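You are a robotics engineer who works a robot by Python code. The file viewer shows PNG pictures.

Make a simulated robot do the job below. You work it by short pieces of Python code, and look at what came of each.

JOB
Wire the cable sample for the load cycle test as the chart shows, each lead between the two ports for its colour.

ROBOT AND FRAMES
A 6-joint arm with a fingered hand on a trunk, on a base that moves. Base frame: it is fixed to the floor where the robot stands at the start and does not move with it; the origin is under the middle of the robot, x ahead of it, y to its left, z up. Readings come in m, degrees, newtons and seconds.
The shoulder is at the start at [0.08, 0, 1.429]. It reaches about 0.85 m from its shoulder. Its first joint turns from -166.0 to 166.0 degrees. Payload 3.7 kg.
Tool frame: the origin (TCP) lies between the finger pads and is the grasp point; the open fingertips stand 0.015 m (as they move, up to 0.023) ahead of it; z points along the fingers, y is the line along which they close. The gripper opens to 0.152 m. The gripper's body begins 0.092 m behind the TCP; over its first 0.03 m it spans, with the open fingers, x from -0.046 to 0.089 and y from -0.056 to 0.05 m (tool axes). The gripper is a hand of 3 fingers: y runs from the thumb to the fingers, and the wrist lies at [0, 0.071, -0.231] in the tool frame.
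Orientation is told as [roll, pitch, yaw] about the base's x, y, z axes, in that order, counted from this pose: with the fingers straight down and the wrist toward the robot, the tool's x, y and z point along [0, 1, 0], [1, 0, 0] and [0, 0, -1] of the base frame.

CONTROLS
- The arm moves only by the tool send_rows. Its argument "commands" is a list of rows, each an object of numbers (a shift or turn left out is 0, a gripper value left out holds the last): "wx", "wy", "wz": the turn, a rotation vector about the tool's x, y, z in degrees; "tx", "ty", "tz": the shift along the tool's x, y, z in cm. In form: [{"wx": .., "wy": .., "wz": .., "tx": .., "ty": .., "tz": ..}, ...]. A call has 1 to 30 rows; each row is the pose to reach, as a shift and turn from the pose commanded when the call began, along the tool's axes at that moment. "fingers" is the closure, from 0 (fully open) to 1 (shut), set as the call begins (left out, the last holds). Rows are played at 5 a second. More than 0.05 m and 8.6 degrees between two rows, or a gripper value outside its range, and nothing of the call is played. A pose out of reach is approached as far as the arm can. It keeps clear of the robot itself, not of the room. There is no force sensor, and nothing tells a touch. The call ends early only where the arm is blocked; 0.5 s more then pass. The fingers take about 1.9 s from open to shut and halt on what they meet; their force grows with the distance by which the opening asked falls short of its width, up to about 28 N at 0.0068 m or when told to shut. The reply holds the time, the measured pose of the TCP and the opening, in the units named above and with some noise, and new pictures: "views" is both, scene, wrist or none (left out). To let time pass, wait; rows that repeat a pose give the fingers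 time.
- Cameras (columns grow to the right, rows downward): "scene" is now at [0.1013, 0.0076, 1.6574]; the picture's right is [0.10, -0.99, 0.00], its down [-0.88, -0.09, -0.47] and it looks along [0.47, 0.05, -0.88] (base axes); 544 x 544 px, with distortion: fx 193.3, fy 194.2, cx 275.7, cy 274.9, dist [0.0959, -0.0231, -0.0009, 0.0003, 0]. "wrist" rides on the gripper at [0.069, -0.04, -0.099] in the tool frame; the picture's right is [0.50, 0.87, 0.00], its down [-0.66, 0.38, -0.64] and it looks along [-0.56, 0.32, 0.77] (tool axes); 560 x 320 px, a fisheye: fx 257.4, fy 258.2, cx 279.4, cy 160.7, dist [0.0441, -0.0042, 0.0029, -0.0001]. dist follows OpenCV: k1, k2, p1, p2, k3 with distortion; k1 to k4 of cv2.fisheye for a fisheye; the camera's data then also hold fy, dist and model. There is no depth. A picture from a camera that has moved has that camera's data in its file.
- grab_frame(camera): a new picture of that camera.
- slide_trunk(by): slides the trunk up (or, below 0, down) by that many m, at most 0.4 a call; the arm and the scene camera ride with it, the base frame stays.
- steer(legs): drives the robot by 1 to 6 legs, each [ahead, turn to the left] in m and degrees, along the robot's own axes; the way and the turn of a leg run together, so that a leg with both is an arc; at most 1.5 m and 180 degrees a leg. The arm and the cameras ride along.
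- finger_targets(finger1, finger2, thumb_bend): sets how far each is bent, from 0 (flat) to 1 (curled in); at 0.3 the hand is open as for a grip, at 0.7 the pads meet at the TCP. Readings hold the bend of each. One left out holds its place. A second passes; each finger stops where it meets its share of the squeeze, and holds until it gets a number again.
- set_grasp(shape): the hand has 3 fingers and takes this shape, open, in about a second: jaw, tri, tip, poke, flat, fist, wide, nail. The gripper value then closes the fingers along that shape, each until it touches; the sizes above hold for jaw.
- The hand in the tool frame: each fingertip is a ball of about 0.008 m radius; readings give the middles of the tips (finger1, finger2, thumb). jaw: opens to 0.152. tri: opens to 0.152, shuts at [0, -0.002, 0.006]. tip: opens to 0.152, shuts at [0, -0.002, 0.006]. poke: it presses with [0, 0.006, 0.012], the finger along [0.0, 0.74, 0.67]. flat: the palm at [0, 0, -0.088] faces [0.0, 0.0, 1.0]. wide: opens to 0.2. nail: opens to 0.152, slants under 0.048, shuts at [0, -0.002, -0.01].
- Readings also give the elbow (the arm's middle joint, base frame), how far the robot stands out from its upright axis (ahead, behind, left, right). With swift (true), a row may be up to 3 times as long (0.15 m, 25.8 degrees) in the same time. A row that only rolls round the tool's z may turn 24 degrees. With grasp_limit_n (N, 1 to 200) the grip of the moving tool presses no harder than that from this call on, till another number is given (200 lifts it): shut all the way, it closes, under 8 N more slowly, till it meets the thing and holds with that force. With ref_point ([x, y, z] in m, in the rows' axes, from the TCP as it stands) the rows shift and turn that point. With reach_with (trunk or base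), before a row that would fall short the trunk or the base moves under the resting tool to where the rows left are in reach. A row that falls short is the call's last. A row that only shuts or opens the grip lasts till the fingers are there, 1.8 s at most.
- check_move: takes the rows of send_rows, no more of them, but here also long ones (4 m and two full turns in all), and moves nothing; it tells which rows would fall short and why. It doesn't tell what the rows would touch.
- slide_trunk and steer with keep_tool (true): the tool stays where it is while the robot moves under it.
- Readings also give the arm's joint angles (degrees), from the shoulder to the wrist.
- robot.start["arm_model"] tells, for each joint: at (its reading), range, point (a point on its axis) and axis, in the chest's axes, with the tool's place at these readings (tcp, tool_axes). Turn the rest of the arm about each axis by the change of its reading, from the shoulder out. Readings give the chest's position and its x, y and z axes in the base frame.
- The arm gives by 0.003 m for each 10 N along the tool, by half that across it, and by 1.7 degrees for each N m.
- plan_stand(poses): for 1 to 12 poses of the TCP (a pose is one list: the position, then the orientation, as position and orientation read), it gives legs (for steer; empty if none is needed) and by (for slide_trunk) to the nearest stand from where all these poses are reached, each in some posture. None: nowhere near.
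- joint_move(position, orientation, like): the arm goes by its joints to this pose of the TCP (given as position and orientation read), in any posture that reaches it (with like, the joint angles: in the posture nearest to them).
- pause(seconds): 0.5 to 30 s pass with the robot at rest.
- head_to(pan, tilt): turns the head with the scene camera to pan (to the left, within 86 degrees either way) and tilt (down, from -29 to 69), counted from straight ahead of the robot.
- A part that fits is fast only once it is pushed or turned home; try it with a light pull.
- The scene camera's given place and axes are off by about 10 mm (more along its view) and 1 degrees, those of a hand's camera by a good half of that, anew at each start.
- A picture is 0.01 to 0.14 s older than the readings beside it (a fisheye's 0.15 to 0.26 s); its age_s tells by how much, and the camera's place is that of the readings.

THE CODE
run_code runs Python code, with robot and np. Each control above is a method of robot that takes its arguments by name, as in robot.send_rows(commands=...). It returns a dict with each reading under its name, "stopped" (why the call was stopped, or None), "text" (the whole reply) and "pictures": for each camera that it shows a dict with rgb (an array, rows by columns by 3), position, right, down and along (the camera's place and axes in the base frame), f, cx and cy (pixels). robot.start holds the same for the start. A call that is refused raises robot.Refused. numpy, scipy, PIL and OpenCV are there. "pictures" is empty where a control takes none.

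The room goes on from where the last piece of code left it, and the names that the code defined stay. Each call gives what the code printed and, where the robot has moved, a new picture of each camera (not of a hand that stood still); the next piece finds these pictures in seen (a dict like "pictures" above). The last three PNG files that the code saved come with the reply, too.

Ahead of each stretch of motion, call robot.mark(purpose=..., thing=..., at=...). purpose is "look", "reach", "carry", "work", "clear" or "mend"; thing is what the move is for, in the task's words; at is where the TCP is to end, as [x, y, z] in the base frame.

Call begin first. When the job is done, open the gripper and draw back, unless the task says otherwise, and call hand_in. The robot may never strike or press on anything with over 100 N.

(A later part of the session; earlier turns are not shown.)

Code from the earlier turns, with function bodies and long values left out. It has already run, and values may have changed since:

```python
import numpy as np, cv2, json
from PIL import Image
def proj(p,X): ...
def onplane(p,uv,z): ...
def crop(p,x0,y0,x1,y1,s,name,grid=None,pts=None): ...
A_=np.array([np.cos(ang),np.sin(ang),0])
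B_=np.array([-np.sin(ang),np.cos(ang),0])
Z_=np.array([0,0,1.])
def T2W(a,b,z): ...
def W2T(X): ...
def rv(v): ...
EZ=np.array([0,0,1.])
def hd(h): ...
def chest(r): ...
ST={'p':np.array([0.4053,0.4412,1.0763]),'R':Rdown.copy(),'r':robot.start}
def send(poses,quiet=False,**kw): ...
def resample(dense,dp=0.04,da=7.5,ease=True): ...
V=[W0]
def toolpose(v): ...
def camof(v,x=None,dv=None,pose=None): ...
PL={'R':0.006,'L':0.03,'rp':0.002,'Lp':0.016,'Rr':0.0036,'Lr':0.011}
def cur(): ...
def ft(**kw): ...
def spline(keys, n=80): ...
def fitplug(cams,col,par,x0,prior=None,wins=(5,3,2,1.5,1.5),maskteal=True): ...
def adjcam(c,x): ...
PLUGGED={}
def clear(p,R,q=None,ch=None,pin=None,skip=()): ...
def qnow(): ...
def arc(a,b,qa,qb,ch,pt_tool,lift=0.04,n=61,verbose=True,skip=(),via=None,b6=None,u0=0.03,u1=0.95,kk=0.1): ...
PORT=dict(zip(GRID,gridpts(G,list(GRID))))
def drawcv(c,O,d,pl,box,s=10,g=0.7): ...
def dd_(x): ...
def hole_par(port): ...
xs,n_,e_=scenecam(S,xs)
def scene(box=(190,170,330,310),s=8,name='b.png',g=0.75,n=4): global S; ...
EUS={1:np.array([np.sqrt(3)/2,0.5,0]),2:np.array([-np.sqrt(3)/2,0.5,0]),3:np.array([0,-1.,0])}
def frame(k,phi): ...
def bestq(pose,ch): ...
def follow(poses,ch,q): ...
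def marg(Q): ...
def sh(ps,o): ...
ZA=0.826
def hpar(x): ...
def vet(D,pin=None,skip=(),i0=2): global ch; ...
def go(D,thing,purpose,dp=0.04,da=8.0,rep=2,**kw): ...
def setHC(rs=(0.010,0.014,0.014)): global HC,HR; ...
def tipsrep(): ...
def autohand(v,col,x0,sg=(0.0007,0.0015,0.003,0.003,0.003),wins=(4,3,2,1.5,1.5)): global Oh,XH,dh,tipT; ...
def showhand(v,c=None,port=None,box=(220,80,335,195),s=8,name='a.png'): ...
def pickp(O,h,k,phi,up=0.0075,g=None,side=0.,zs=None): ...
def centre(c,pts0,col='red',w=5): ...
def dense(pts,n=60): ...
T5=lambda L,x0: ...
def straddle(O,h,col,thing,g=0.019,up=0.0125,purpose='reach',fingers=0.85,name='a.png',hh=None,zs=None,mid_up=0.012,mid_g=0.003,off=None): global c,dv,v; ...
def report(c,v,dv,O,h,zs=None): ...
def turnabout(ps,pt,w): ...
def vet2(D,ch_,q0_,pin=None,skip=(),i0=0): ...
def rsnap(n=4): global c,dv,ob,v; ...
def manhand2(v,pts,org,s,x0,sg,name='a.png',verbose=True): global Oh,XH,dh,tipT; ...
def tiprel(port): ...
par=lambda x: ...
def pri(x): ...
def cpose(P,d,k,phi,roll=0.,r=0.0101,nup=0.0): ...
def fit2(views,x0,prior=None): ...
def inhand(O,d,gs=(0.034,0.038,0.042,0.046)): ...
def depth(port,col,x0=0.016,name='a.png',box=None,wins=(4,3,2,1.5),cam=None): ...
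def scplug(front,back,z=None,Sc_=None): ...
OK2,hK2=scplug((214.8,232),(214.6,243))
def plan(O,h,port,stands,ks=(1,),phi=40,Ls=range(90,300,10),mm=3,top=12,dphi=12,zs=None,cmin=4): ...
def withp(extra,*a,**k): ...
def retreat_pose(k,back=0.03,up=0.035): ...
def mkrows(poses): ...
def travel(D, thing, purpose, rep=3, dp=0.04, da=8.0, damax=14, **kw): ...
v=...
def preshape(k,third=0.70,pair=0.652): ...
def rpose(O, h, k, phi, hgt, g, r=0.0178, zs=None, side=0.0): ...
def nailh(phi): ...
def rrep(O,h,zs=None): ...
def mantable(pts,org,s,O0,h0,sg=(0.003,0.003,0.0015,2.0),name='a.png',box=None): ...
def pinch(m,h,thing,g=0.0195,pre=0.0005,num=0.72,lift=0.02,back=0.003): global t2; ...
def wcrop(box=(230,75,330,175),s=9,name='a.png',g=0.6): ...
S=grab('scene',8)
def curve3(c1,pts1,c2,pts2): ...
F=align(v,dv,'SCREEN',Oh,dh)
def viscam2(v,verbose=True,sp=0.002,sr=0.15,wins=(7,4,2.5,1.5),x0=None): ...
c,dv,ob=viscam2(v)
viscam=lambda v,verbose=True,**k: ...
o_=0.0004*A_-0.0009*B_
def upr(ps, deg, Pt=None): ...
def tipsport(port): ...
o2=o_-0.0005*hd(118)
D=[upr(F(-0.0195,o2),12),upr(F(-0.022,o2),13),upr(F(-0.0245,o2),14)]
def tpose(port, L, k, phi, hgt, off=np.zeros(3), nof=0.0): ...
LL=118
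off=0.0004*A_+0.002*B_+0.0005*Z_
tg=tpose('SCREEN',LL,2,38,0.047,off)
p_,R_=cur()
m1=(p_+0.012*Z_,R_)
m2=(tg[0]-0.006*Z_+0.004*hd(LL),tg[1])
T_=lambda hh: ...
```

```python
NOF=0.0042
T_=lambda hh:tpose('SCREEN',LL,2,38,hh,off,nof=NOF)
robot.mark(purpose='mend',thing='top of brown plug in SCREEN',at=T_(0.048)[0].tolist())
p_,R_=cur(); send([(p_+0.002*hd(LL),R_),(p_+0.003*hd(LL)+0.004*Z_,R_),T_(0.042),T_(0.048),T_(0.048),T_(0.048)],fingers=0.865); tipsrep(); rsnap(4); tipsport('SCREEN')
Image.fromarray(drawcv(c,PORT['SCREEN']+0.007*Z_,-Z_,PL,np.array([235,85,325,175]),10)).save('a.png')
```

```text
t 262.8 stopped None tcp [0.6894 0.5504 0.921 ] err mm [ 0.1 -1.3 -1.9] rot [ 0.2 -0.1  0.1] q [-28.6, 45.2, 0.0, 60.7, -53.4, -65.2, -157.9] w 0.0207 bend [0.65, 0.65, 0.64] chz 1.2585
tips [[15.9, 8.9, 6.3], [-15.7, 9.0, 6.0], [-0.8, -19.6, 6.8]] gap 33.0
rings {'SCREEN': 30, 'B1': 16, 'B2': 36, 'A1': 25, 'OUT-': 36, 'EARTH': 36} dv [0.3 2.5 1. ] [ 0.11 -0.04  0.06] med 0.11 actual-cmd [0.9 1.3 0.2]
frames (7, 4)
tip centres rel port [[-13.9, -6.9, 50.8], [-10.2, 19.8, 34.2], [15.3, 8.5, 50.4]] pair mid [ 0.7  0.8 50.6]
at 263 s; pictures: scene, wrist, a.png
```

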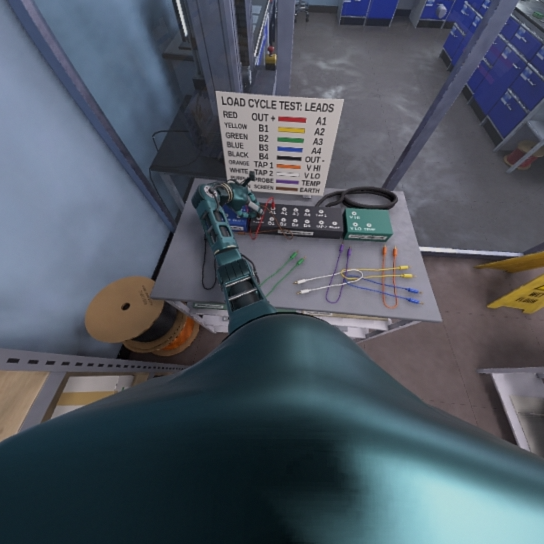

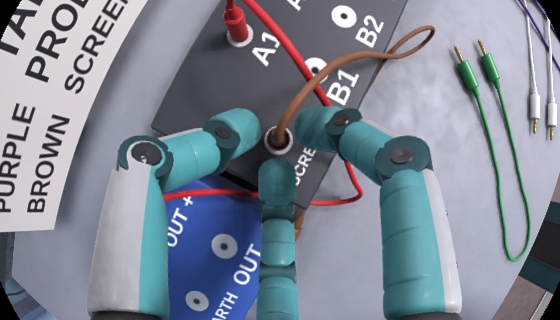

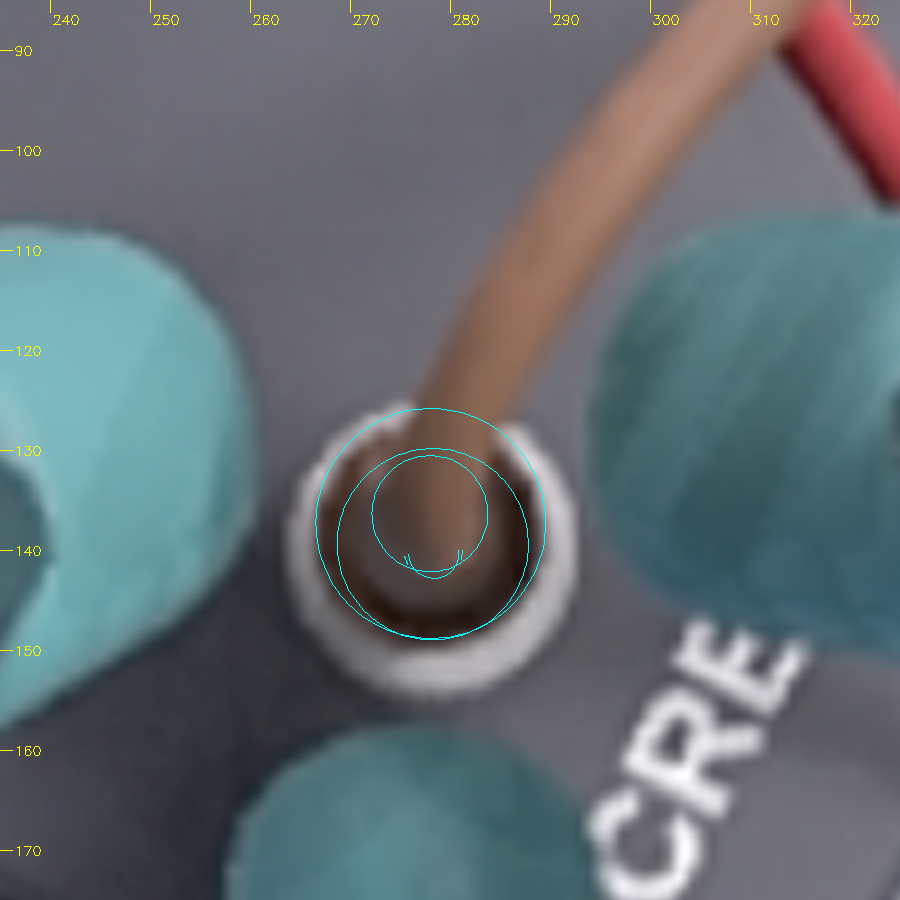

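```python
NOF=0.0048; off=0.0007*A_+0.0018*B_+0.0005*Z_
robot.mark(purpose='work',thing='press brown plug home in SCREEN',at=T_(0.0295)[0].tolist())
ft(finger1=0.705,thumb_bend=0.705); tipsrep()
send([T_(x_) for x_ in (0.044,0.040,0.036,0.0325,0.0295,0.0295,0.0295,0.0295)]); tipsrep(); rsnap(4); tipsport('SCREEN')
Image.fromarray(drawcv(c,PORT['SCREEN'],-Z_,PL,np.array([235,85,325,175]),10)).save('a.png')
```

```text
t 264.1 stopped None tcp [0.6892 0.5496 0.9206] err mm [-0.2 -2.2 -2.3] rot [ 0.1 -0.2 -0. ] q [-28.6, 45.3, 0.0, 60.6, -53.5, -65.2, -157.9] w 0.0018 bend [0.69, 0.65, 0.7] chz 1.2585
tips r,z [(0.0097, 0.007), (0.0181, 0.006), (0.0097, 0.0058)]
tips [[8.4, 4.8, 7.0], [-15.7, 9.0, 6.0], [0.4, -9.7, 5.8]] gap 16.6
t 266.1 stopped None tcp [0.6888 0.5507 0.9107] err mm [ 0.  -1.7  6.3] rot [-0.2 -0.7 -0. ] q [-28.8, 45.0, 0.0, 58.3, -55.1, -63.5, -155.2] w 0.0044 bend [0.68, 0.65, 0.7] chz 1.2591
tips [[9.7, 5.3, 7.9], [-15.7, 9.0, 6.0], [0.3, -11.4, 6.9]] gap 19.2
rings {'SCREEN': 7, 'B1': 15, 'B2': 26, 'A1': 26, 'OUT-': 36, 'EARTH': 28} dv [1.1 1.5 2. ] [-0.   -0.04  0.09] med 0.11 actual-cmd [1.4 1.2 9. ]
frames (9, 1)
tip centres rel port [[-9.3, -1.8, 37.7], [-10.2, 20.3, 24.4], [7.4, 7.7, 38.8]] pair mid [-1.   2.9 38.2]
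at 266 s; pictures: scene, wrist, a.png
```

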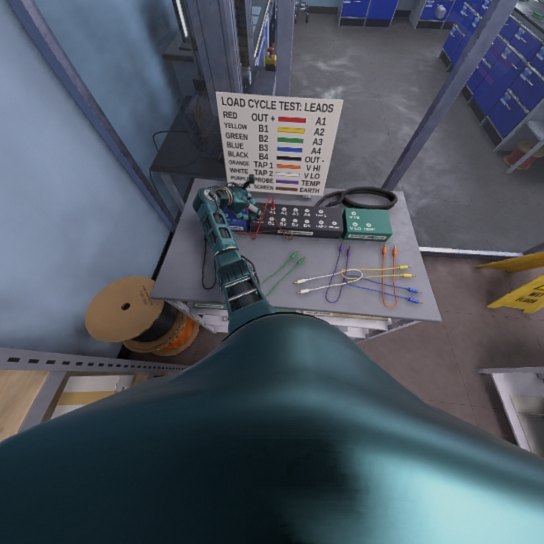

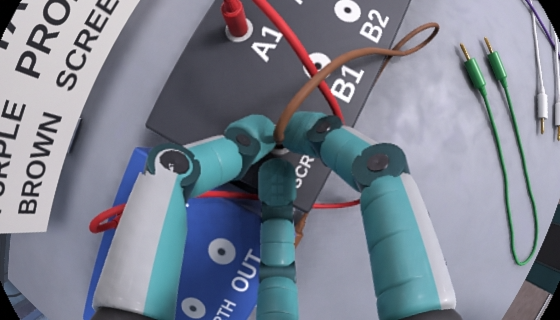

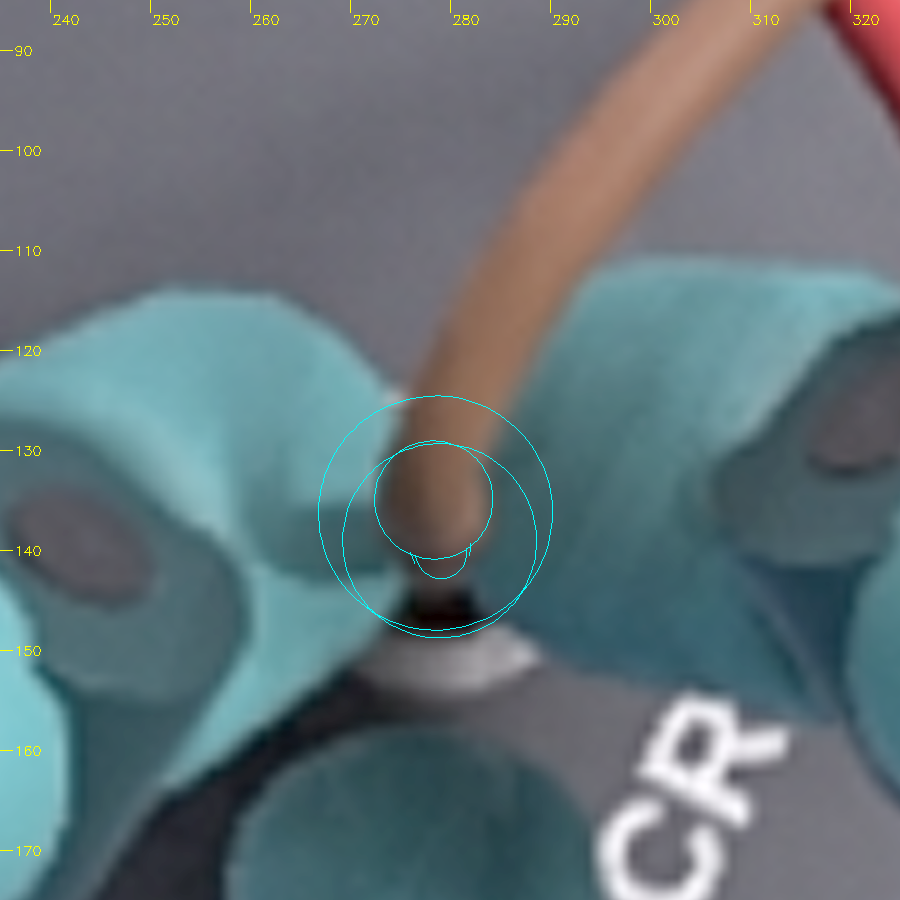

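```python
send([T_(0.028),T_(0.028),T_(0.028)]); rsnap(3); tipsport('SCREEN')
robot.mark(purpose='work',thing='light pull on brown plug in SCREEN',at=T_(0.0415)[0].tolist())
send([T_(0.036),T_(0.0415),T_(0.0415),T_(0.0415)]); tipsrep(); rsnap(4); tipsport('SCREEN'); PLUGGED['SCREEN']='brown'
scene((190,180,330,310),8,'b.png',n=6)
```

```text
t 267.2 stopped None tcp [0.6886 0.5508 0.9104] err mm [-0.1 -1.7  7.5] rot [-0.2 -0.9  0.1] q [-28.8, 45.0, 0.0, 58.1, -55.3, -63.3, -155.0] w 0.0045 bend [0.67, 0.65, 0.7] chz 1.2592
rings {'SCREEN': 4, 'B1': 16, 'B2': 26, 'A1': 25, 'OUT-': 36, 'EARTH': 26} dv [0.9 0.6 0.6] [ 0.12 -0.03  0.08] med 0.07 actual-cmd [1.3 0.6 9.4]
frames (3, 3)
tip centres rel port [[-9.4, -2.4, 36.6], [-10.2, 19.6, 23.3], [7.3, 7.0, 37.8]] pair mid [-1.   2.3 37.2]
t 268.1 stopped None tcp [0.6886 0.5513 0.9132] err mm [-0.2 -1.2 -3.2] rot [0.2 0.  0. ] q [-28.7, 44.8, 0.0, 60.0, -53.8, -64.7, -156.8] w 0.0031 bend [0.68, 0.65, 0.7] chz 1.259
tips [[8.8, 4.9, 7.2], [-15.7, 9.0, 6.0], [0.8, -10.8, 8.5]] gap 17.7
rings {'SCREEN': 8, 'B1': 15, 'B2': 25, 'A1': 26, 'OUT-': 36, 'EARTH': 36} dv [1.5 2.  1.1] [ 0.09 -0.06  0.17] med 0.09 actual-cmd [ 0.5  1.1 -1.7]
frames (6, 4)
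tip centres rel port [[-9.9, -0.7, 39.2], [-11.2, 20.3, 25.8], [6.3, 6.2, 38.7]] pair mid [-1.8  2.8 39. ]
at 268 s; pictures: scene, wrist, b.png
```

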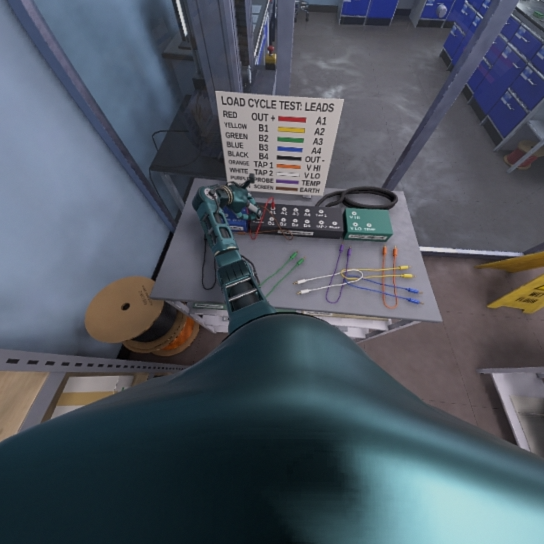

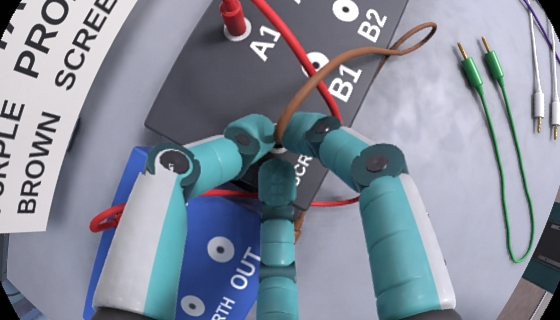

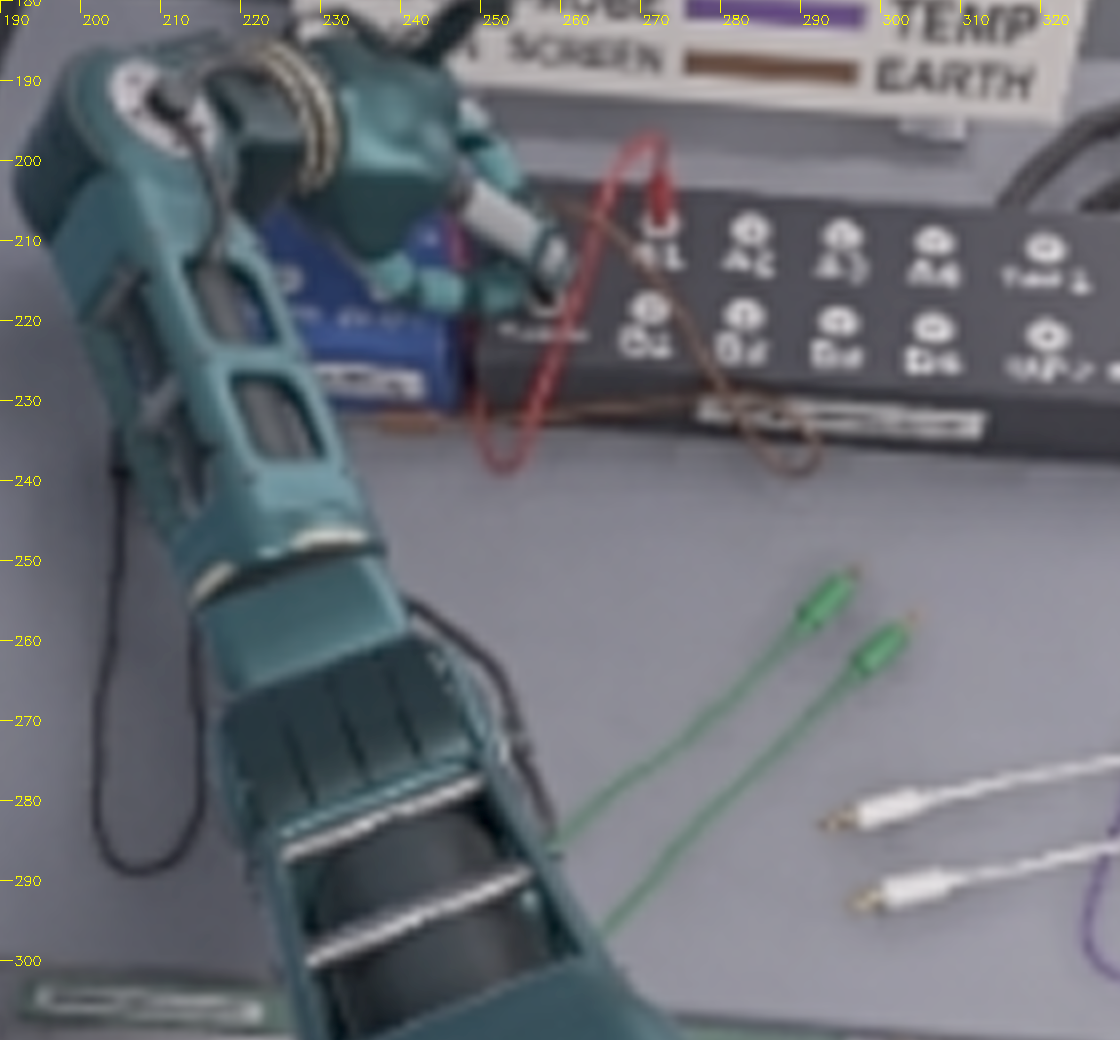

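```python
Sc=adjcam(S,xs); wcrop((320,0,460,140),7,'a.png',0.75); o=crop(S,250,200,300,245,18,None,5); Image.fromarray((255*(o/255.)**0.75).astype(np.uint8)).save('b.png')
print(proj(Sc,np.array([PORT[k] for k in ('B1','B2','B3','B4')])).round(1))
```

```text
[[271.3 218.5]
 [283.  219.4]
 [294.8 220.2]
 [306.6 221. ]]
at 268 s; pictures: a.png, b.png
```

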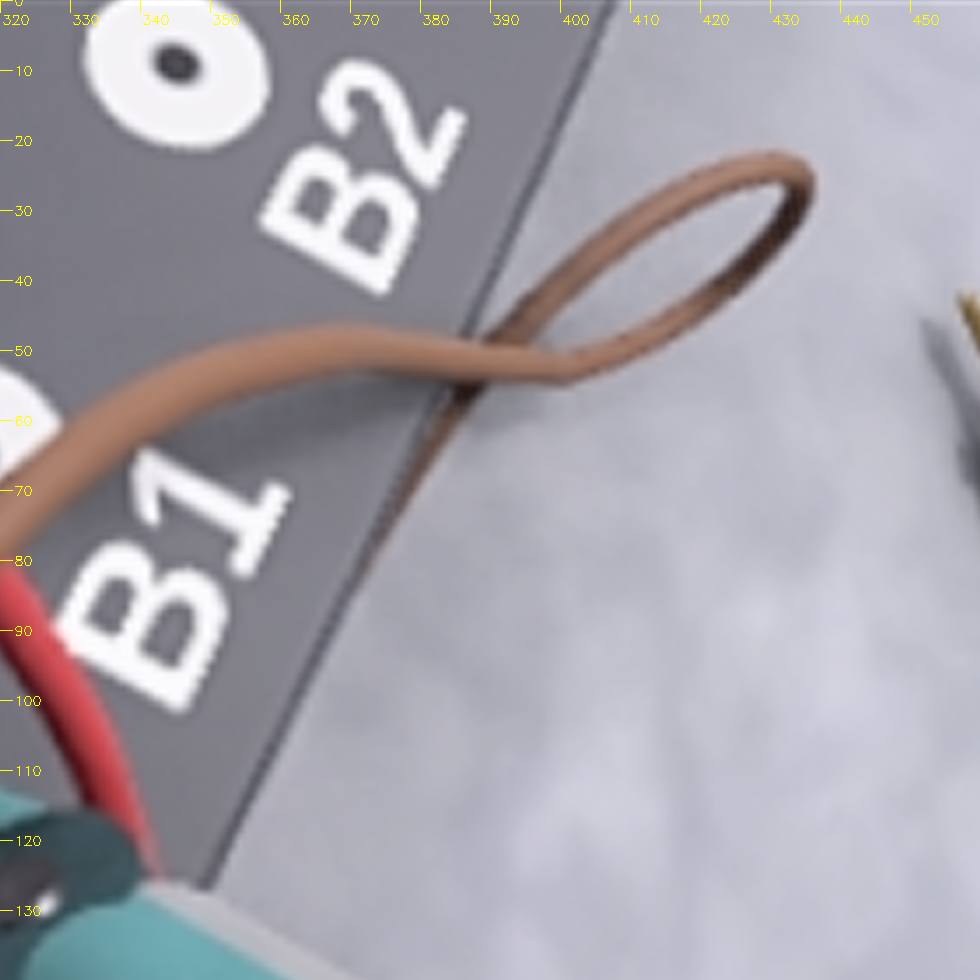

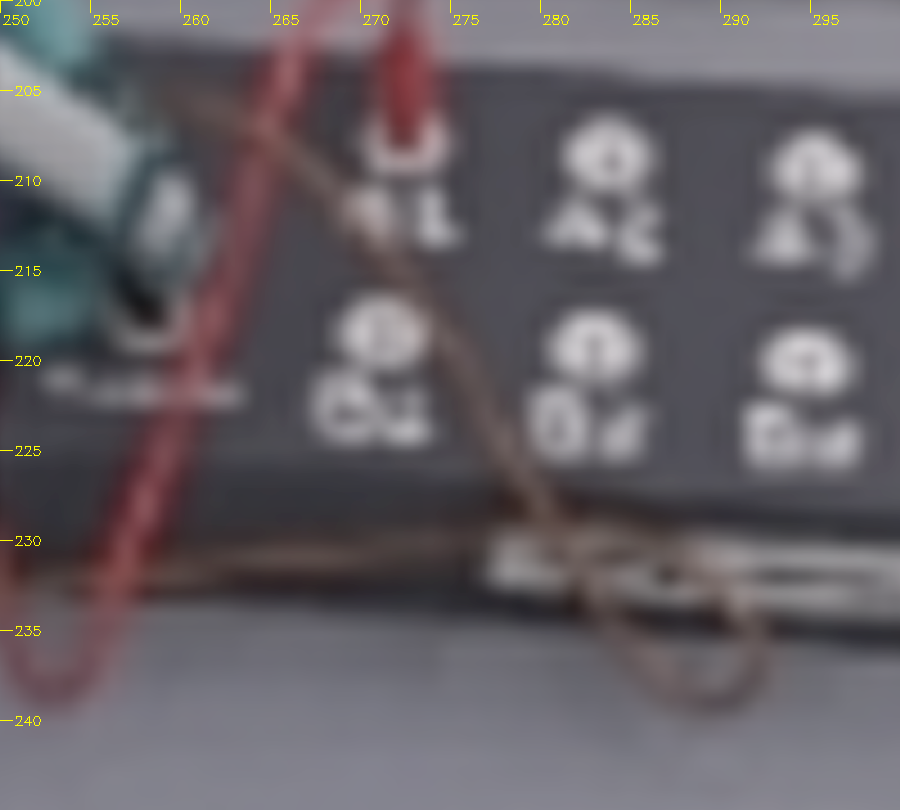

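```python
sA=[(259,205),(265,207.3),(270,212),(274,218.5),(278,225.5),(281,230.5),(284,235.3),(287,238.3),(289.5,239)]
sB=[(289.5,239),(291.7,237.5),(292,235),(290,232),(286.5,229.6),(282,229),(276,229.8),(268,230.8),(260,231.8),(250,232.5),(245,233)]
wA=[(325,70),(345,54),(370,49),(388,51),(400,53.5),(412,49),(422,42),(430,34)]
wB=[(434,28),(431,23.5),(420,25.5),(408,33),(398,42),(386,56),(378,71),(372,81)]
print(curve3(c,wA,Sc,sA).round(3)); print(curve3(c,wB,Sc,sB).round(3))
```

```text
[[0.69  0.512 0.938 0.07 ]
 [0.685 0.494 0.923 0.024]
 [0.659 0.419 0.806 0.019]
 [0.647 0.422 0.826 0.018]
 [0.639 0.427 0.841 0.031]
 [0.629 0.412 0.835 0.106]
 [0.625 0.403 0.841 0.257]
 [0.623 0.396 0.849 2.076]]
[[0.625 0.395 0.857 0.001]
 [0.635 0.407 0.875 0.049]
 [0.641 0.412 0.871 0.021]
 [0.647 0.425 0.87  0.009]
 [0.651 0.435 0.867 0.034]
 [0.653 0.448 0.86  0.022]
 [0.653 0.46  0.856 0.111]
 [0.654 0.469 0.854 0.092]]
at 268 s; pictures: none, as the robot has not moved
```

```python
th=tpose('SCREEN',LL,2,38,0.043,off,nof=NOF-0.0095); ptip=-0.005*EUS[2]+0.008*EZ
def at(a,b,z,R): return (T2W(a,b,z)-R@ptip,R)
R_=th[1]; Rz=lambda d:rv(np.radians(d)*Z_)
W1=[th,at(0.690,0.525,0.945,R_),at(0.655,0.46,0.935,Rz(-8)@R_),at(0.60,0.385,0.895,Rz(-15)@R_),at(0.565,0.365,0.878,Rz(-18)@R_)]
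W2=[W1[-1],at(0.50,0.385,0.868,Rz(-18)@R_),at(0.445,0.45,0.862,Rz(-15)@R_),at(0.425,0.52,0.860,Rz(-12)@R_)]
setHC((0.008,0.027,0.008)); D1=spline(W1); vet(D1,skip=('SCREEN',)); ch=chest(ST['r']); Q=vet2(D1+spline(W2),ch,qnow(),skip=('SCREEN',)); print(Q[::16].round())
```

```text
q end [ -16.   20.    0.   98.  -53.  -77. -165.] margin 5.4 min|q6| 64.0 {'table': (27, 6, 79), 'box': (17, 6, 2), 'chart': (88, 16, 2), 'plugs': (58, 12, 2)}
q end [ -49.   10.    0.  108.  -67.  -97. -154.] margin 5.4 {'table': (9, 6, 147), 'box': (10, 6, 0), 'chart': (88, 16, 0), 'plugs': (57, 12, 0)}
[[ -28.   45.    0.   60.  -53.  -64. -158.]
 [ -27.   44.    0.   70.  -50.  -69. -165.]
 [ -24.   39.    0.   78.  -51.  -73. -166.]
 [ -20.   32.    0.   86.  -52.  -75. -167.]
 [ -17.   25.    0.   93.  -52.  -75. -166.]
 [ -16.   20.    0.   98.  -53.  -77. -165.]
 [ -20.   13.    0.  106.  -55.  -80. -164.]
 [ -26.    9.    0.  111.  -58.  -85. -162.]
 [ -35.    7.    0.  113.  -62.  -90. -159.]
 [ -43.    7.    0.  112.  -65.  -94. -156.]]
at 268 s; pictures: none, as the robot has not moved
```

```python
robot.mark(purpose='reach',thing='brown lead, to draw it away from the wall',at=th[0].tolist())
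send([T_(0.043),th,th],fingers=0.80); ft(finger1=0.71,thumb_bend=0.71); tipsrep(); rsnap(3); wcrop((200,60,360,200),6,'b.png')
ok=np.linalg.norm(np.array(ST['r']['fingertips'][0])-ST['r']['fingertips'][2])<0.0158
print(ok)
```

```text
t 269.2 stopped None tcp [0.6922 0.5441 0.9178] err mm [-1.  -0.  -0.1] rot [ 0.1 -0.1 -0. ] q [-27.7, 45.0, 0.0, 60.2, -53.2, -64.1, -157.8] w 0.0308 bend [0.62, 0.62, 0.62] chz 1.2579
t 270.4 stopped None tcp [0.6936 0.5429 0.9179] err mm [ 0.4 -1.2 -0. ] rot [ 0.1 -0.1 -0. ] q [-27.7, 45.0, 0.0, 60.2, -53.3, -64.1, -157.8] w 0.0001 bend [0.71, 0.62, 0.71] chz 1.2589
tips r,z [(0.007, 0.0059), (0.0244, 0.0058), (0.0056, 0.0054)]
tips [[6.2, 3.2, 5.9], [-21.0, 12.4, 5.8], [-0.4, -5.6, 5.4]] gap 11.0
rings {'SCREEN': 4, 'B1': 15, 'B2': 36, 'A1': 25, 'OUT-': 36, 'EARTH': 22} dv [ 1.6  0.5 -0.7] [ 0.07 -0.07  0.05] med 0.11 actual-cmd [0.8 0.8 0.9]
frames (4, 3)
True
at 270 s; pictures: scene, wrist, b.png
```

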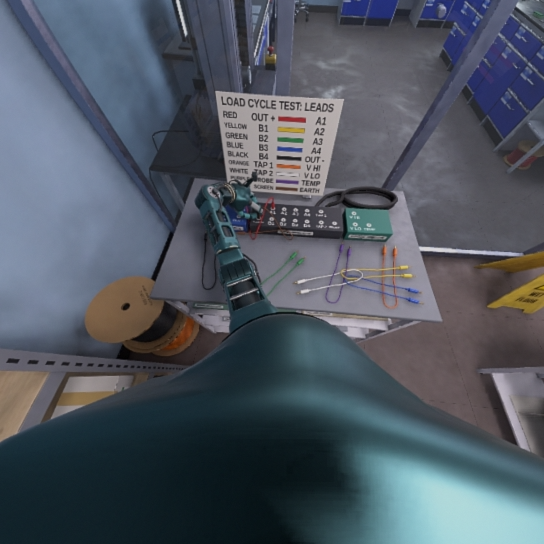

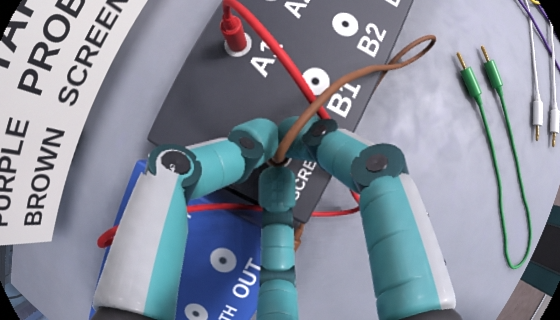

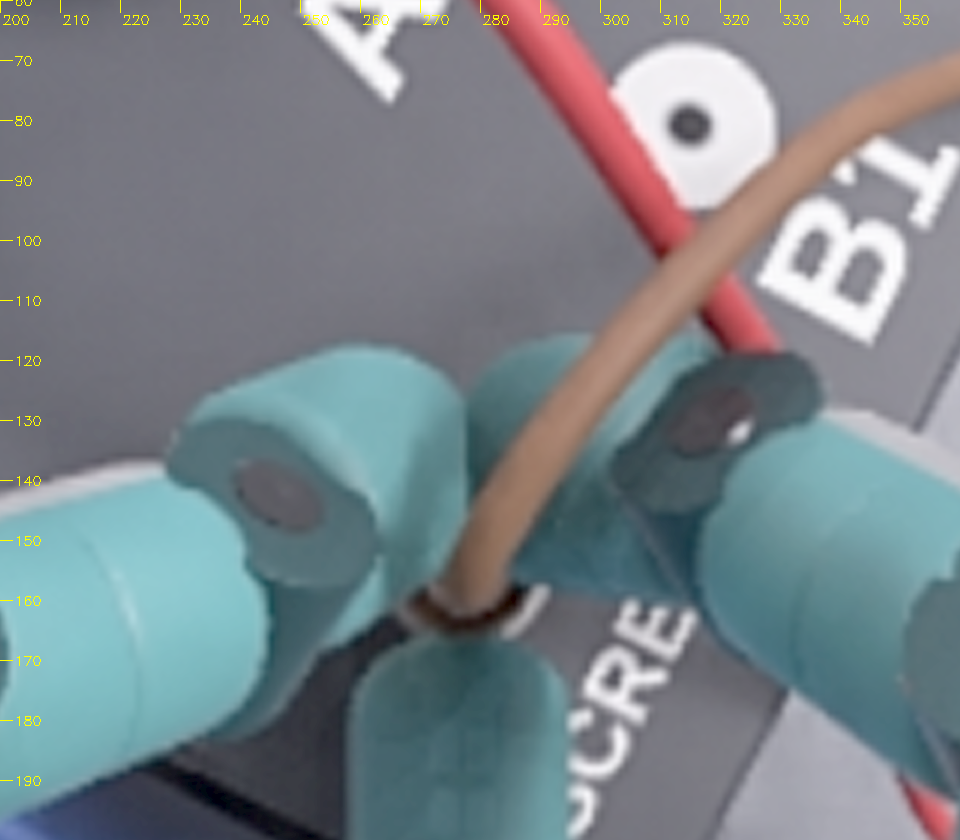

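```python
W1=[th,(th[0]+0.022*Z_,R_),at(0.688,0.522,0.968,R_),at(0.655,0.45,0.955,Rz(-8)@R_),at(0.60,0.385,0.905,Rz(-15)@R_),at(0.565,0.365,0.885,Rz(-18)@R_)]
D1=spline(W1); m_,c_=vet(D1,skip=('SCREEN',))
if m_>2 and travel(D1,'brown lead, away from the wall','work',dp=0.02): rsnap(3); scene((200,180,340,310),8,'b.png',n=4)
```

```text
q end [ -16.   21.    0.   98.  -53.  -77. -166.] margin 1.9 min|q6| 64.0 {'table': (34, 6, 79), 'box': (15, 6, 2), 'chart': (88, 16, 2), 'plugs': (57, 12, 2)}
at 270 s; pictures: none, as the robot has not moved
```

```python
W1=[th,(th[0]+0.022*Z_,R_),at(0.688,0.522,0.968,Rz(-5)@R_),at(0.655,0.45,0.955,Rz(-15)@R_),at(0.60,0.385,0.905,Rz(-21)@R_),at(0.565,0.365,0.885,Rz(-23)@R_)]
D1=spline(W1); m_,c_=vet(D1,skip=('SCREEN',))
if m_>2 and travel(D1,'brown lead, away from the wall','work',dp=0.02): rsnap(3); scene((200,180,340,310),8,'b.png',n=4)
```

```text
q end [ -17.   23.    0.   94.  -57.  -80. -162.] margin 8.9 min|q6| 64.0 {'table': (34, 6, 79), 'box': (15, 6, 2), 'chart': (88, 16, 2), 'plugs': (57, 12, 2)}
t 274.8 stopped None tcp [0.5643 0.3729 0.8872] err mm [ 0.1 -1.  -1. ] rot [-0.  -0.1 -0.1] q [-16.6, 23.1, 0.0, 93.9, -56.7, -80.2, -161.2] w 0.0026 bend [0.81, 0.62, 0.7] chz 1.2588
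rings {'B1': 20, 'B2': 36, 'B3': 36, 'B4': 36, 'TAP2': 19, 'A1': 26, 'A2': 36, 'A3': 36, 'A4': 36, 'TAP1': 36} dv [2.7 2.4 1.3] [ 0.08 -0.11  0.01] med 0.1 actual-cmd [3.  1.5 0.3]
frames (3, 3)
at 275 s; pictures: scene, wrist, b.png
```

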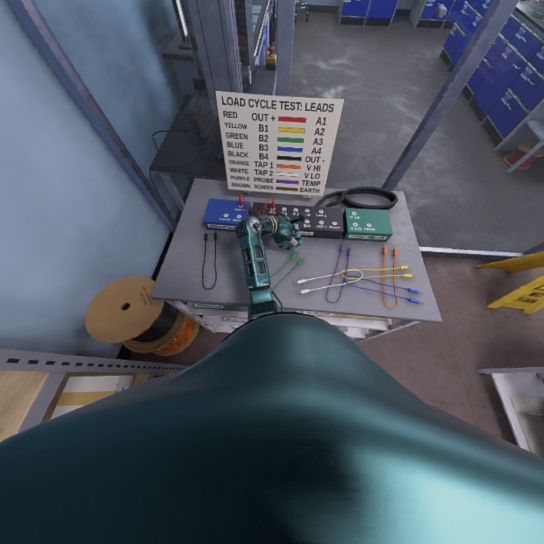

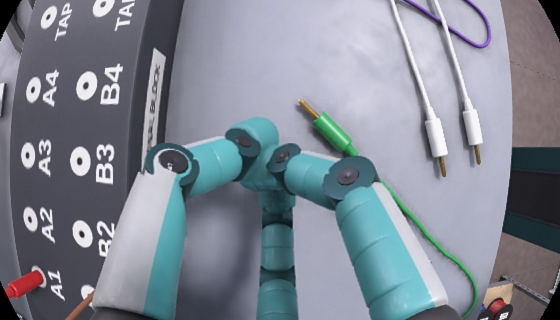

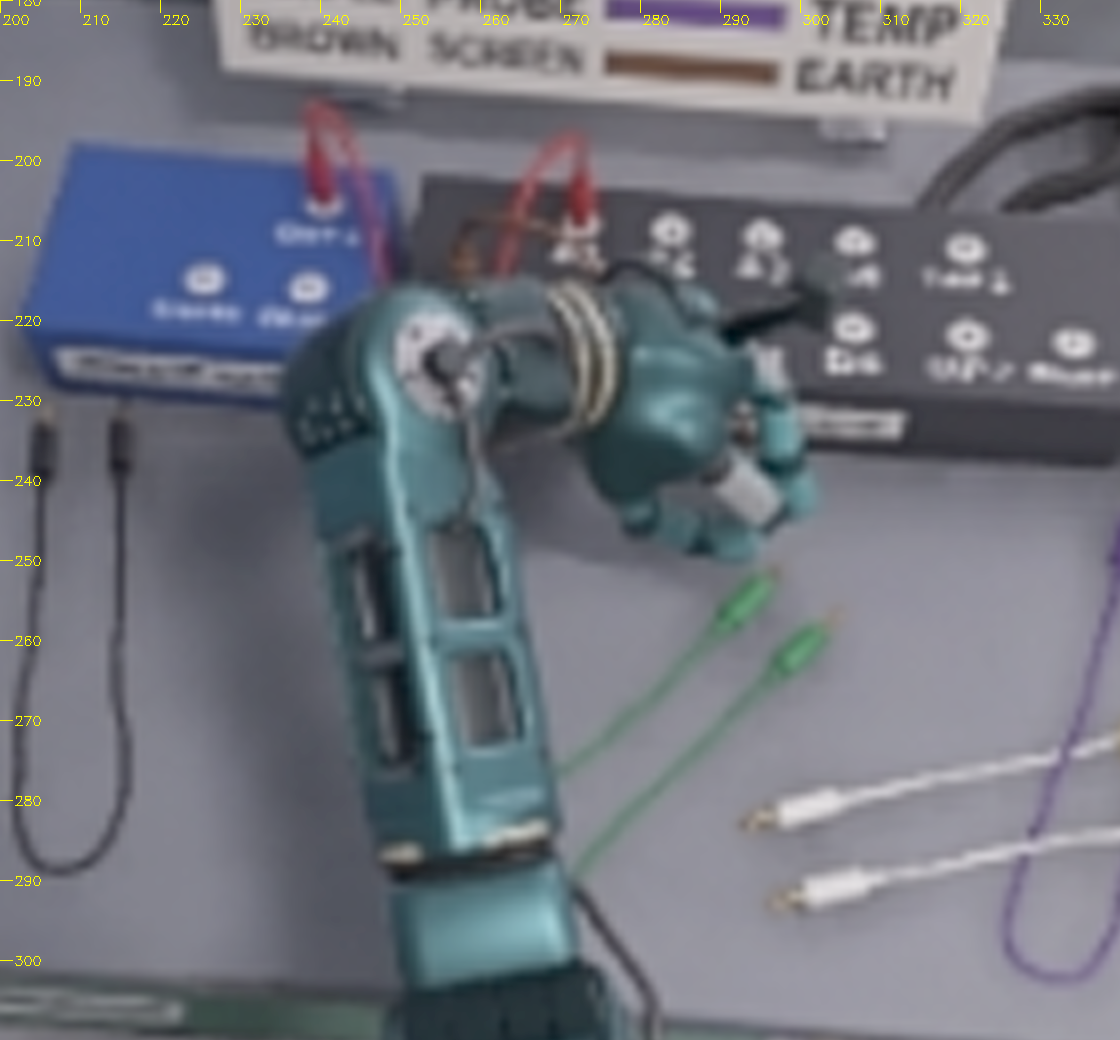

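```python
tipsrep(); K_=2; PHI=48; setHC((0.018,0.0085,0.018)); ch=chest(ST['r'])
r_=plan(OK2,hK2,'OUT-',[(0.011,0.419,1.258),(0.011,0.419,1.29)],ks=(2,),phi=48,dphi=0,Ls=range(110,170,10))
tg=rpose(OK2,hK2,2,PHI,0.036,0.030); qb,m=bestq(tg,ch); print(qb.round(),m,clear(*rpose(OK2,hK2,2,PHI,0.012,0.020)))
D=arc(cur(),tg,qnow(),qb,ch,np.array([0,0,0.01]),lift=0.05,b6=0,via=(-0.03*A_,-0.05*A_),u0=0.05,u1=0.9)
```

```text
tips [[-11.9, -6.7, -6.4], [-21.0, 12.4, 5.8], [-0.4, -8.8, 5.9]] gap 17.0
(137, (0.011, 0.419, 1.29), 2, 130, 'm', 15, 'box', 6, 'chart', 99, 'plugs', 31, [-41, 41, 0, 52, -38, -94, -21], [-38, 47, 0, 44, -70, -54, -145])
(137, (0.011, 0.419, 1.258), 2, 130, 'm', 11, 'box', 6, 'chart', 99, 'plugs', 31, [-41, 41, 0, 59, -39, -100, -25], [-38, 47, 0, 52, -65, -57, -153])
(144, (0.011, 0.419, 1.29), 2, 140, 'm', 10, 'box', 6, 'chart', 104, 'plugs', 35, [-41, 41, 0, 52, -38, -94, -21], [-36, 38, 0, 62, -58, -48, -162])
(144, (0.011, 0.419, 1.258), 2, 140, 'm', 3, 'box', 6, 'chart', 104, 'plugs', 35, [-41, 41, 0, 59, -39, -100, -25], [-36, 39, 0, 67, -54, -51, -169])
[ -41.   40.    0.   67.  -40. -105.  -29.] 10.071442185662363 {'table': (0, 0), 'box': (5, 8), 'chart': (180, 8), 'plugs': (139, 8)}
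q end [ -41.   40.    0.   67.  -40. -105.  -29.] margin 2 min|q6| 80.0 max dq 3.4 {'table': (24, 0, 60), 'box': (17, 7, 60), 'chart': (190, 8, 60), 'plugs': (111, 12, 32)}
at 275 s; pictures: none, as the robot has not moved
```

```python
D=arc(cur(),tg,qnow(),qb,ch,np.array([0,0,0.01]),lift=0.04,b6=10,via=(-0.02*A_,-0.02*A_),u0=0.05,u1=0.95)
if marg(follow(D,ch,qnow()))>3 and travel(D,'black lead first plug','reach',fingers=0.865):
    tipsrep(); rsnap(5); scene((200,180,340,310),8,'b.png',n=6)
```

```text
q end [ -41.   40.    0.   67.  -40. -105.  -29.] margin 7 min|q6| 80.0 max dq 3.2 {'table': (24, 0, 60), 'box': (17, 7, 60), 'chart': (190, 8, 60), 'plugs': (91, 14, 33)}
t 279.0 stopped None tcp [0.6079 0.7207 0.8647] err mm [-1.2 -0.7 -1.5] rot [-0.1 -0.1 -0. ] q [-41.6, 39.6, 0.0, 67.0, -40.0, -105.0, -28.9] w 0.0194 bend [0.64, 0.65, 0.65] chz 1.2588
tips [[15.9, 9.7, 6.1], [-16.0, 8.7, 5.6], [0.2, -17.8, 6.1]] gap 31.7
no ports
frames (10, 2)
at 279 s; pictures: scene, wrist, b.png
```

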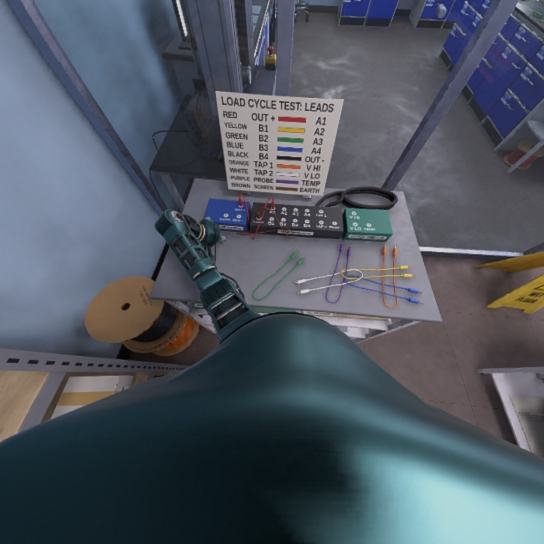

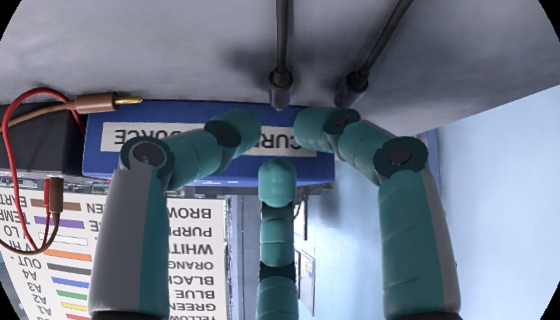

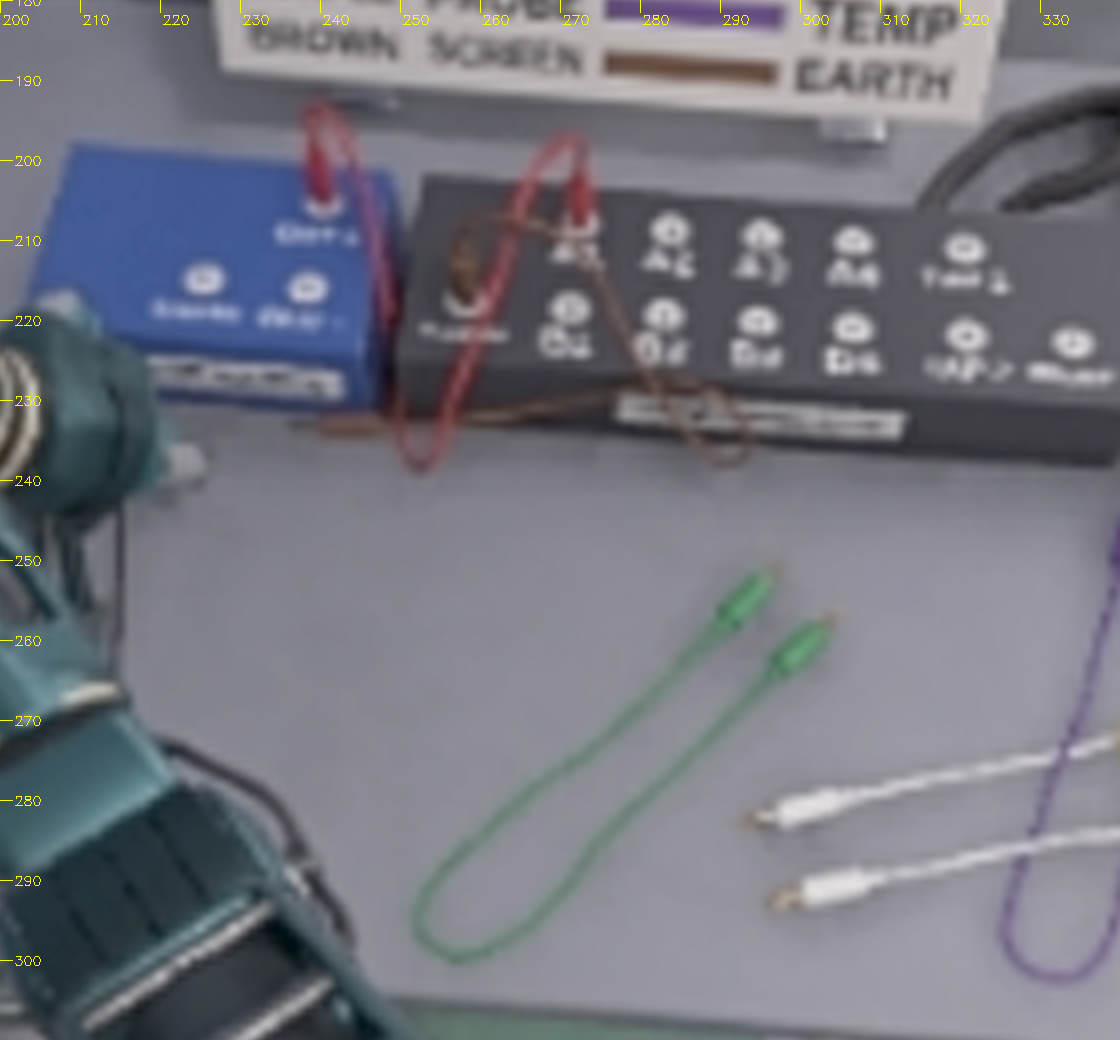

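```python
rsnap(8); wcrop((20,160,90,230),10,'b.png',0.7); wcrop((245,50,315,120),12,'a.png',0.5)
X=onplane(c,np.array([[281.,80.]]),ZA)[0]; print(W2T(X))
```

```text
no ports
frames (10, 8)
[0.6011 0.7204 0.826 ]
at 279 s; pictures: b.png, a.png
```

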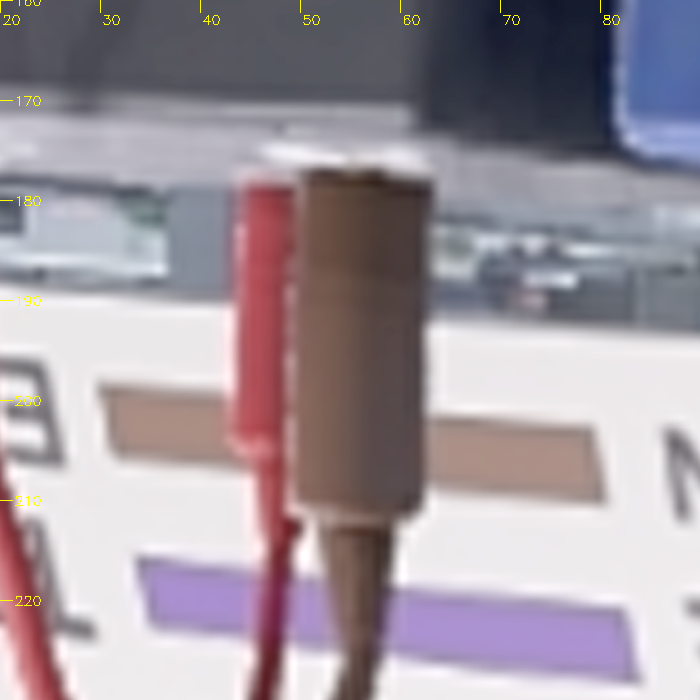

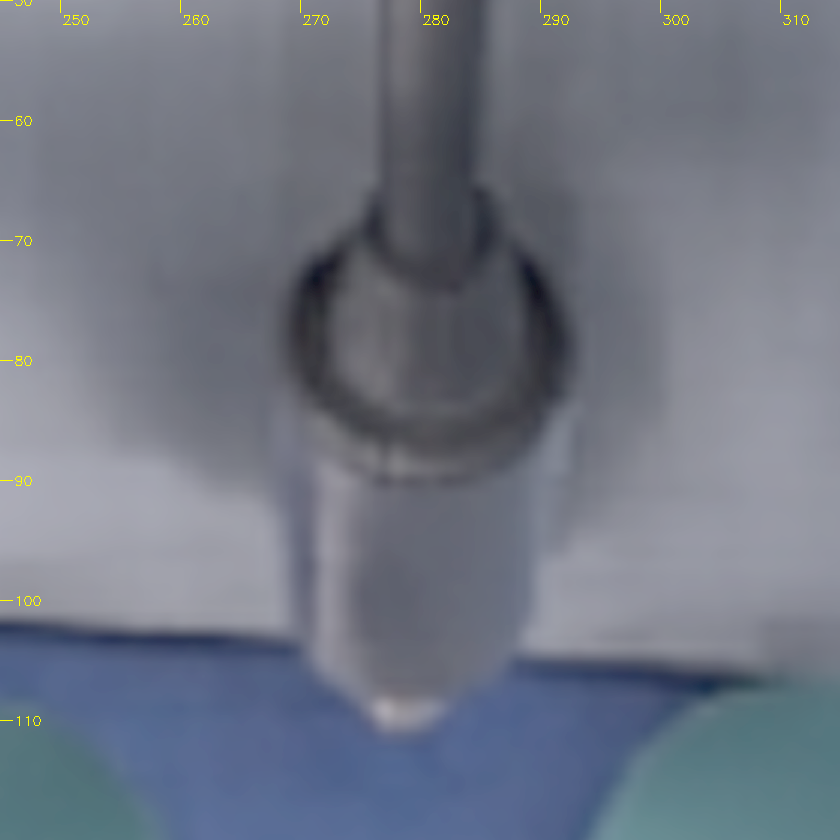

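```python
def depth2(w,port,col,x0=0.017):
    cc,dv_,ob_=viscam2(w,False)
    x,inf=fitplug([cc],col,hole_par(port),np.array([0,0,x0,0,0.]),prior=lambda x:np.array([x[0]/0.002,x[1]/0.002,(x[2]-x0)/0.01,x[3]/0.0002,x[4]/0.0002]),wins=(3,2,1.5))
    print(port,w['r']['time'],'ring pts',ob_.get(port),'fit',(x*1000).round(1),'sd',(inf['sd'][2]*1000).round(1),inf['n'],round(inf['rms'],2)); return cc
for i in (36,37,63,78): depth2(V[i],'OUT+','red')
for i,w in enumerate(V):
    if 'r' in w and 227<w['r']['time']<276 and i%2==0 and 10<proj(camof(w),PORT['A1'])[0][1]<310 and 10<proj(camof(w),PORT['A1'])[0][0]<550: depth2(w,'A1','red')
```

```text
OUT+ 107.1 ring pts 15 fit [ 1.2 -0.4 17.  -0.   0.2] sd 0.4 22 0.42
OUT+ 109.0 ring pts 26 fit [-5.1 -1.1 17.1  0.1 -0.2] sd 0.4 48 0.36
OUT+ 174.1 ring pts 25 fit [-1.2  2.9 13.8  0.1  0. ] sd 0.5 43 0.22
OUT+ 208.0 ring pts 16 fit [-0.2 -0.  14.9  0.1  0. ] sd 0.3 20 0.06
A1 228.7 ring pts 18 fit [ 0.2 -0.2 17.5  0.2  0.1] sd 0.2 19 0.18
A1 249.8 ring pts 25 fit [ 1.  -0.1 16.7  0.  -0. ] sd 0.4 43 0.1
A1 251.3 ring pts 26 fit [ 3.3 -2.2 15.7  0.1  0. ] sd 0.4 43 0.08
A1 253.6 ring pts 23 fit [ 0.5  0.2 16.9  0.1  0. ] sd 0.5 21 0.17
A1 258.4 ring pts 25 fit [ 3.5 -1.7 14.8  0.1  0.1] sd 0.6 43 0.24
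A1 262.8 ring pts 25 fit [ 4.  -2.5 14.3  0.1  0.1] sd 0.6 43 0.21
A1 267.2 ring pts 25 fit [-0.1  1.4 17.7  0.1  0.1] sd 0.5 42 0.34
A1 270.4 ring pts 25 fit [ 3.3 -1.9 15.   0.1  0. ] sd 0.6 41 0.36
at 279 s; pictures: none, as the robot has not moved
```

```python
O,h=mantable({'back':[(288,335),(574,345),(430,486),(330,450),(530,447),(330,250),(525,245)],'front':[(335,682),(400,706),(490,683)],'side':[(300,620),(535,590)],'apex':[(405,731)]},(245,50),12,OK2,hK2,name=None); rrep(O,h)
def descend(O,h,thing,pre=True,up=0.003,g=0.020,zs=None):
    global tg
    off=toolpose(v)[0]+dv[:3]-v['cmd'][0]; zs_=O[2]-0.006 if zs is None else zs
    tg=sh(rpose(O,h,K_,PHI,nailh(PHI)+up,g,zs=zs_),off); mid=(tg[0]+0.009*Z_-0.002*hd(h),tg[1])
    D=spline([cur(),mid,tg]); setHC([0.0085 if j==K_ else 0.018 for j in (1,2,3)]); m_,c_=vet(D)
    if m_<1: return False
    robot.mark(purpose='reach',thing=thing,at=tg[0].tolist())
    if pre: preshape(K_)
    send(resample(D,dp=0.012,da=6)+[tg]*3); tipsrep(); rsnap(6); rrep(O,h)
    Image.fromarray(drawcv(c,O,hd(h),PL,np.array([235,85,325,175]),10)).save('a.png'); return True
descend(O,h,'black lead first plug')
```

```text
manfit [631.6 726.5 824.3  11.6] sd [0.9 0.3 0.4 0.4] rms 0.54
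reading centres (g,side,height over plug base) [[26.7, 14.9, 35.7], [6.8, -1.8, 54.3], [26.6, -16.8, 35.6]] pair mid [26.6 -0.9 35.7]
q end [ -41.   41.    0.   60.  -39. -101.  -25.] margin 10.1 min|q6| 101.0 {'table': (3, 0, 78), 'box': (8, 8, 73), 'chart': (183, 8, 76), 'plugs': (142, 8, 52)}
t 279.9 stopped None tcp [0.6078 0.7205 0.8646] err mm [-1.3 -1.  -1.6] rot [-0.1 -0.1 -0. ] q [-41.5, 39.6, 0.0, 67.0, -40.0, -104.9, -28.9] w 0.0163 bend [0.65, 0.7, 0.65] chz 1.2588
tips r,z [(0.0186, 0.0061), (0.0091, 0.0053), (0.0178, 0.0061)]
t 281.2 stopped None tcp [0.6142 0.7241 0.845 ] err mm [-1.1 -0.  -0.7] rot [-0.2 -0.1 -0.2] q [-41.4, 40.9, 0.0, 60.1, -39.3, -100.9, -24.9] w 0.0163 bend [0.65, 0.7, 0.65] chz 1.2588
tips [[15.9, 9.7, 6.1], [-8.0, 4.4, 5.3], [0.2, -17.8, 6.1]] gap 31.7
no ports
frames (8, 6)
reading centres (g,side,height over plug base) [[18.2, 17.1, 18.2], [5.4, 0.6, 31.0], [18.4, -14.5, 18.3]] pair mid [18.3  1.3 18.2]
at 281 s; pictures: scene, wrist, a.png
```

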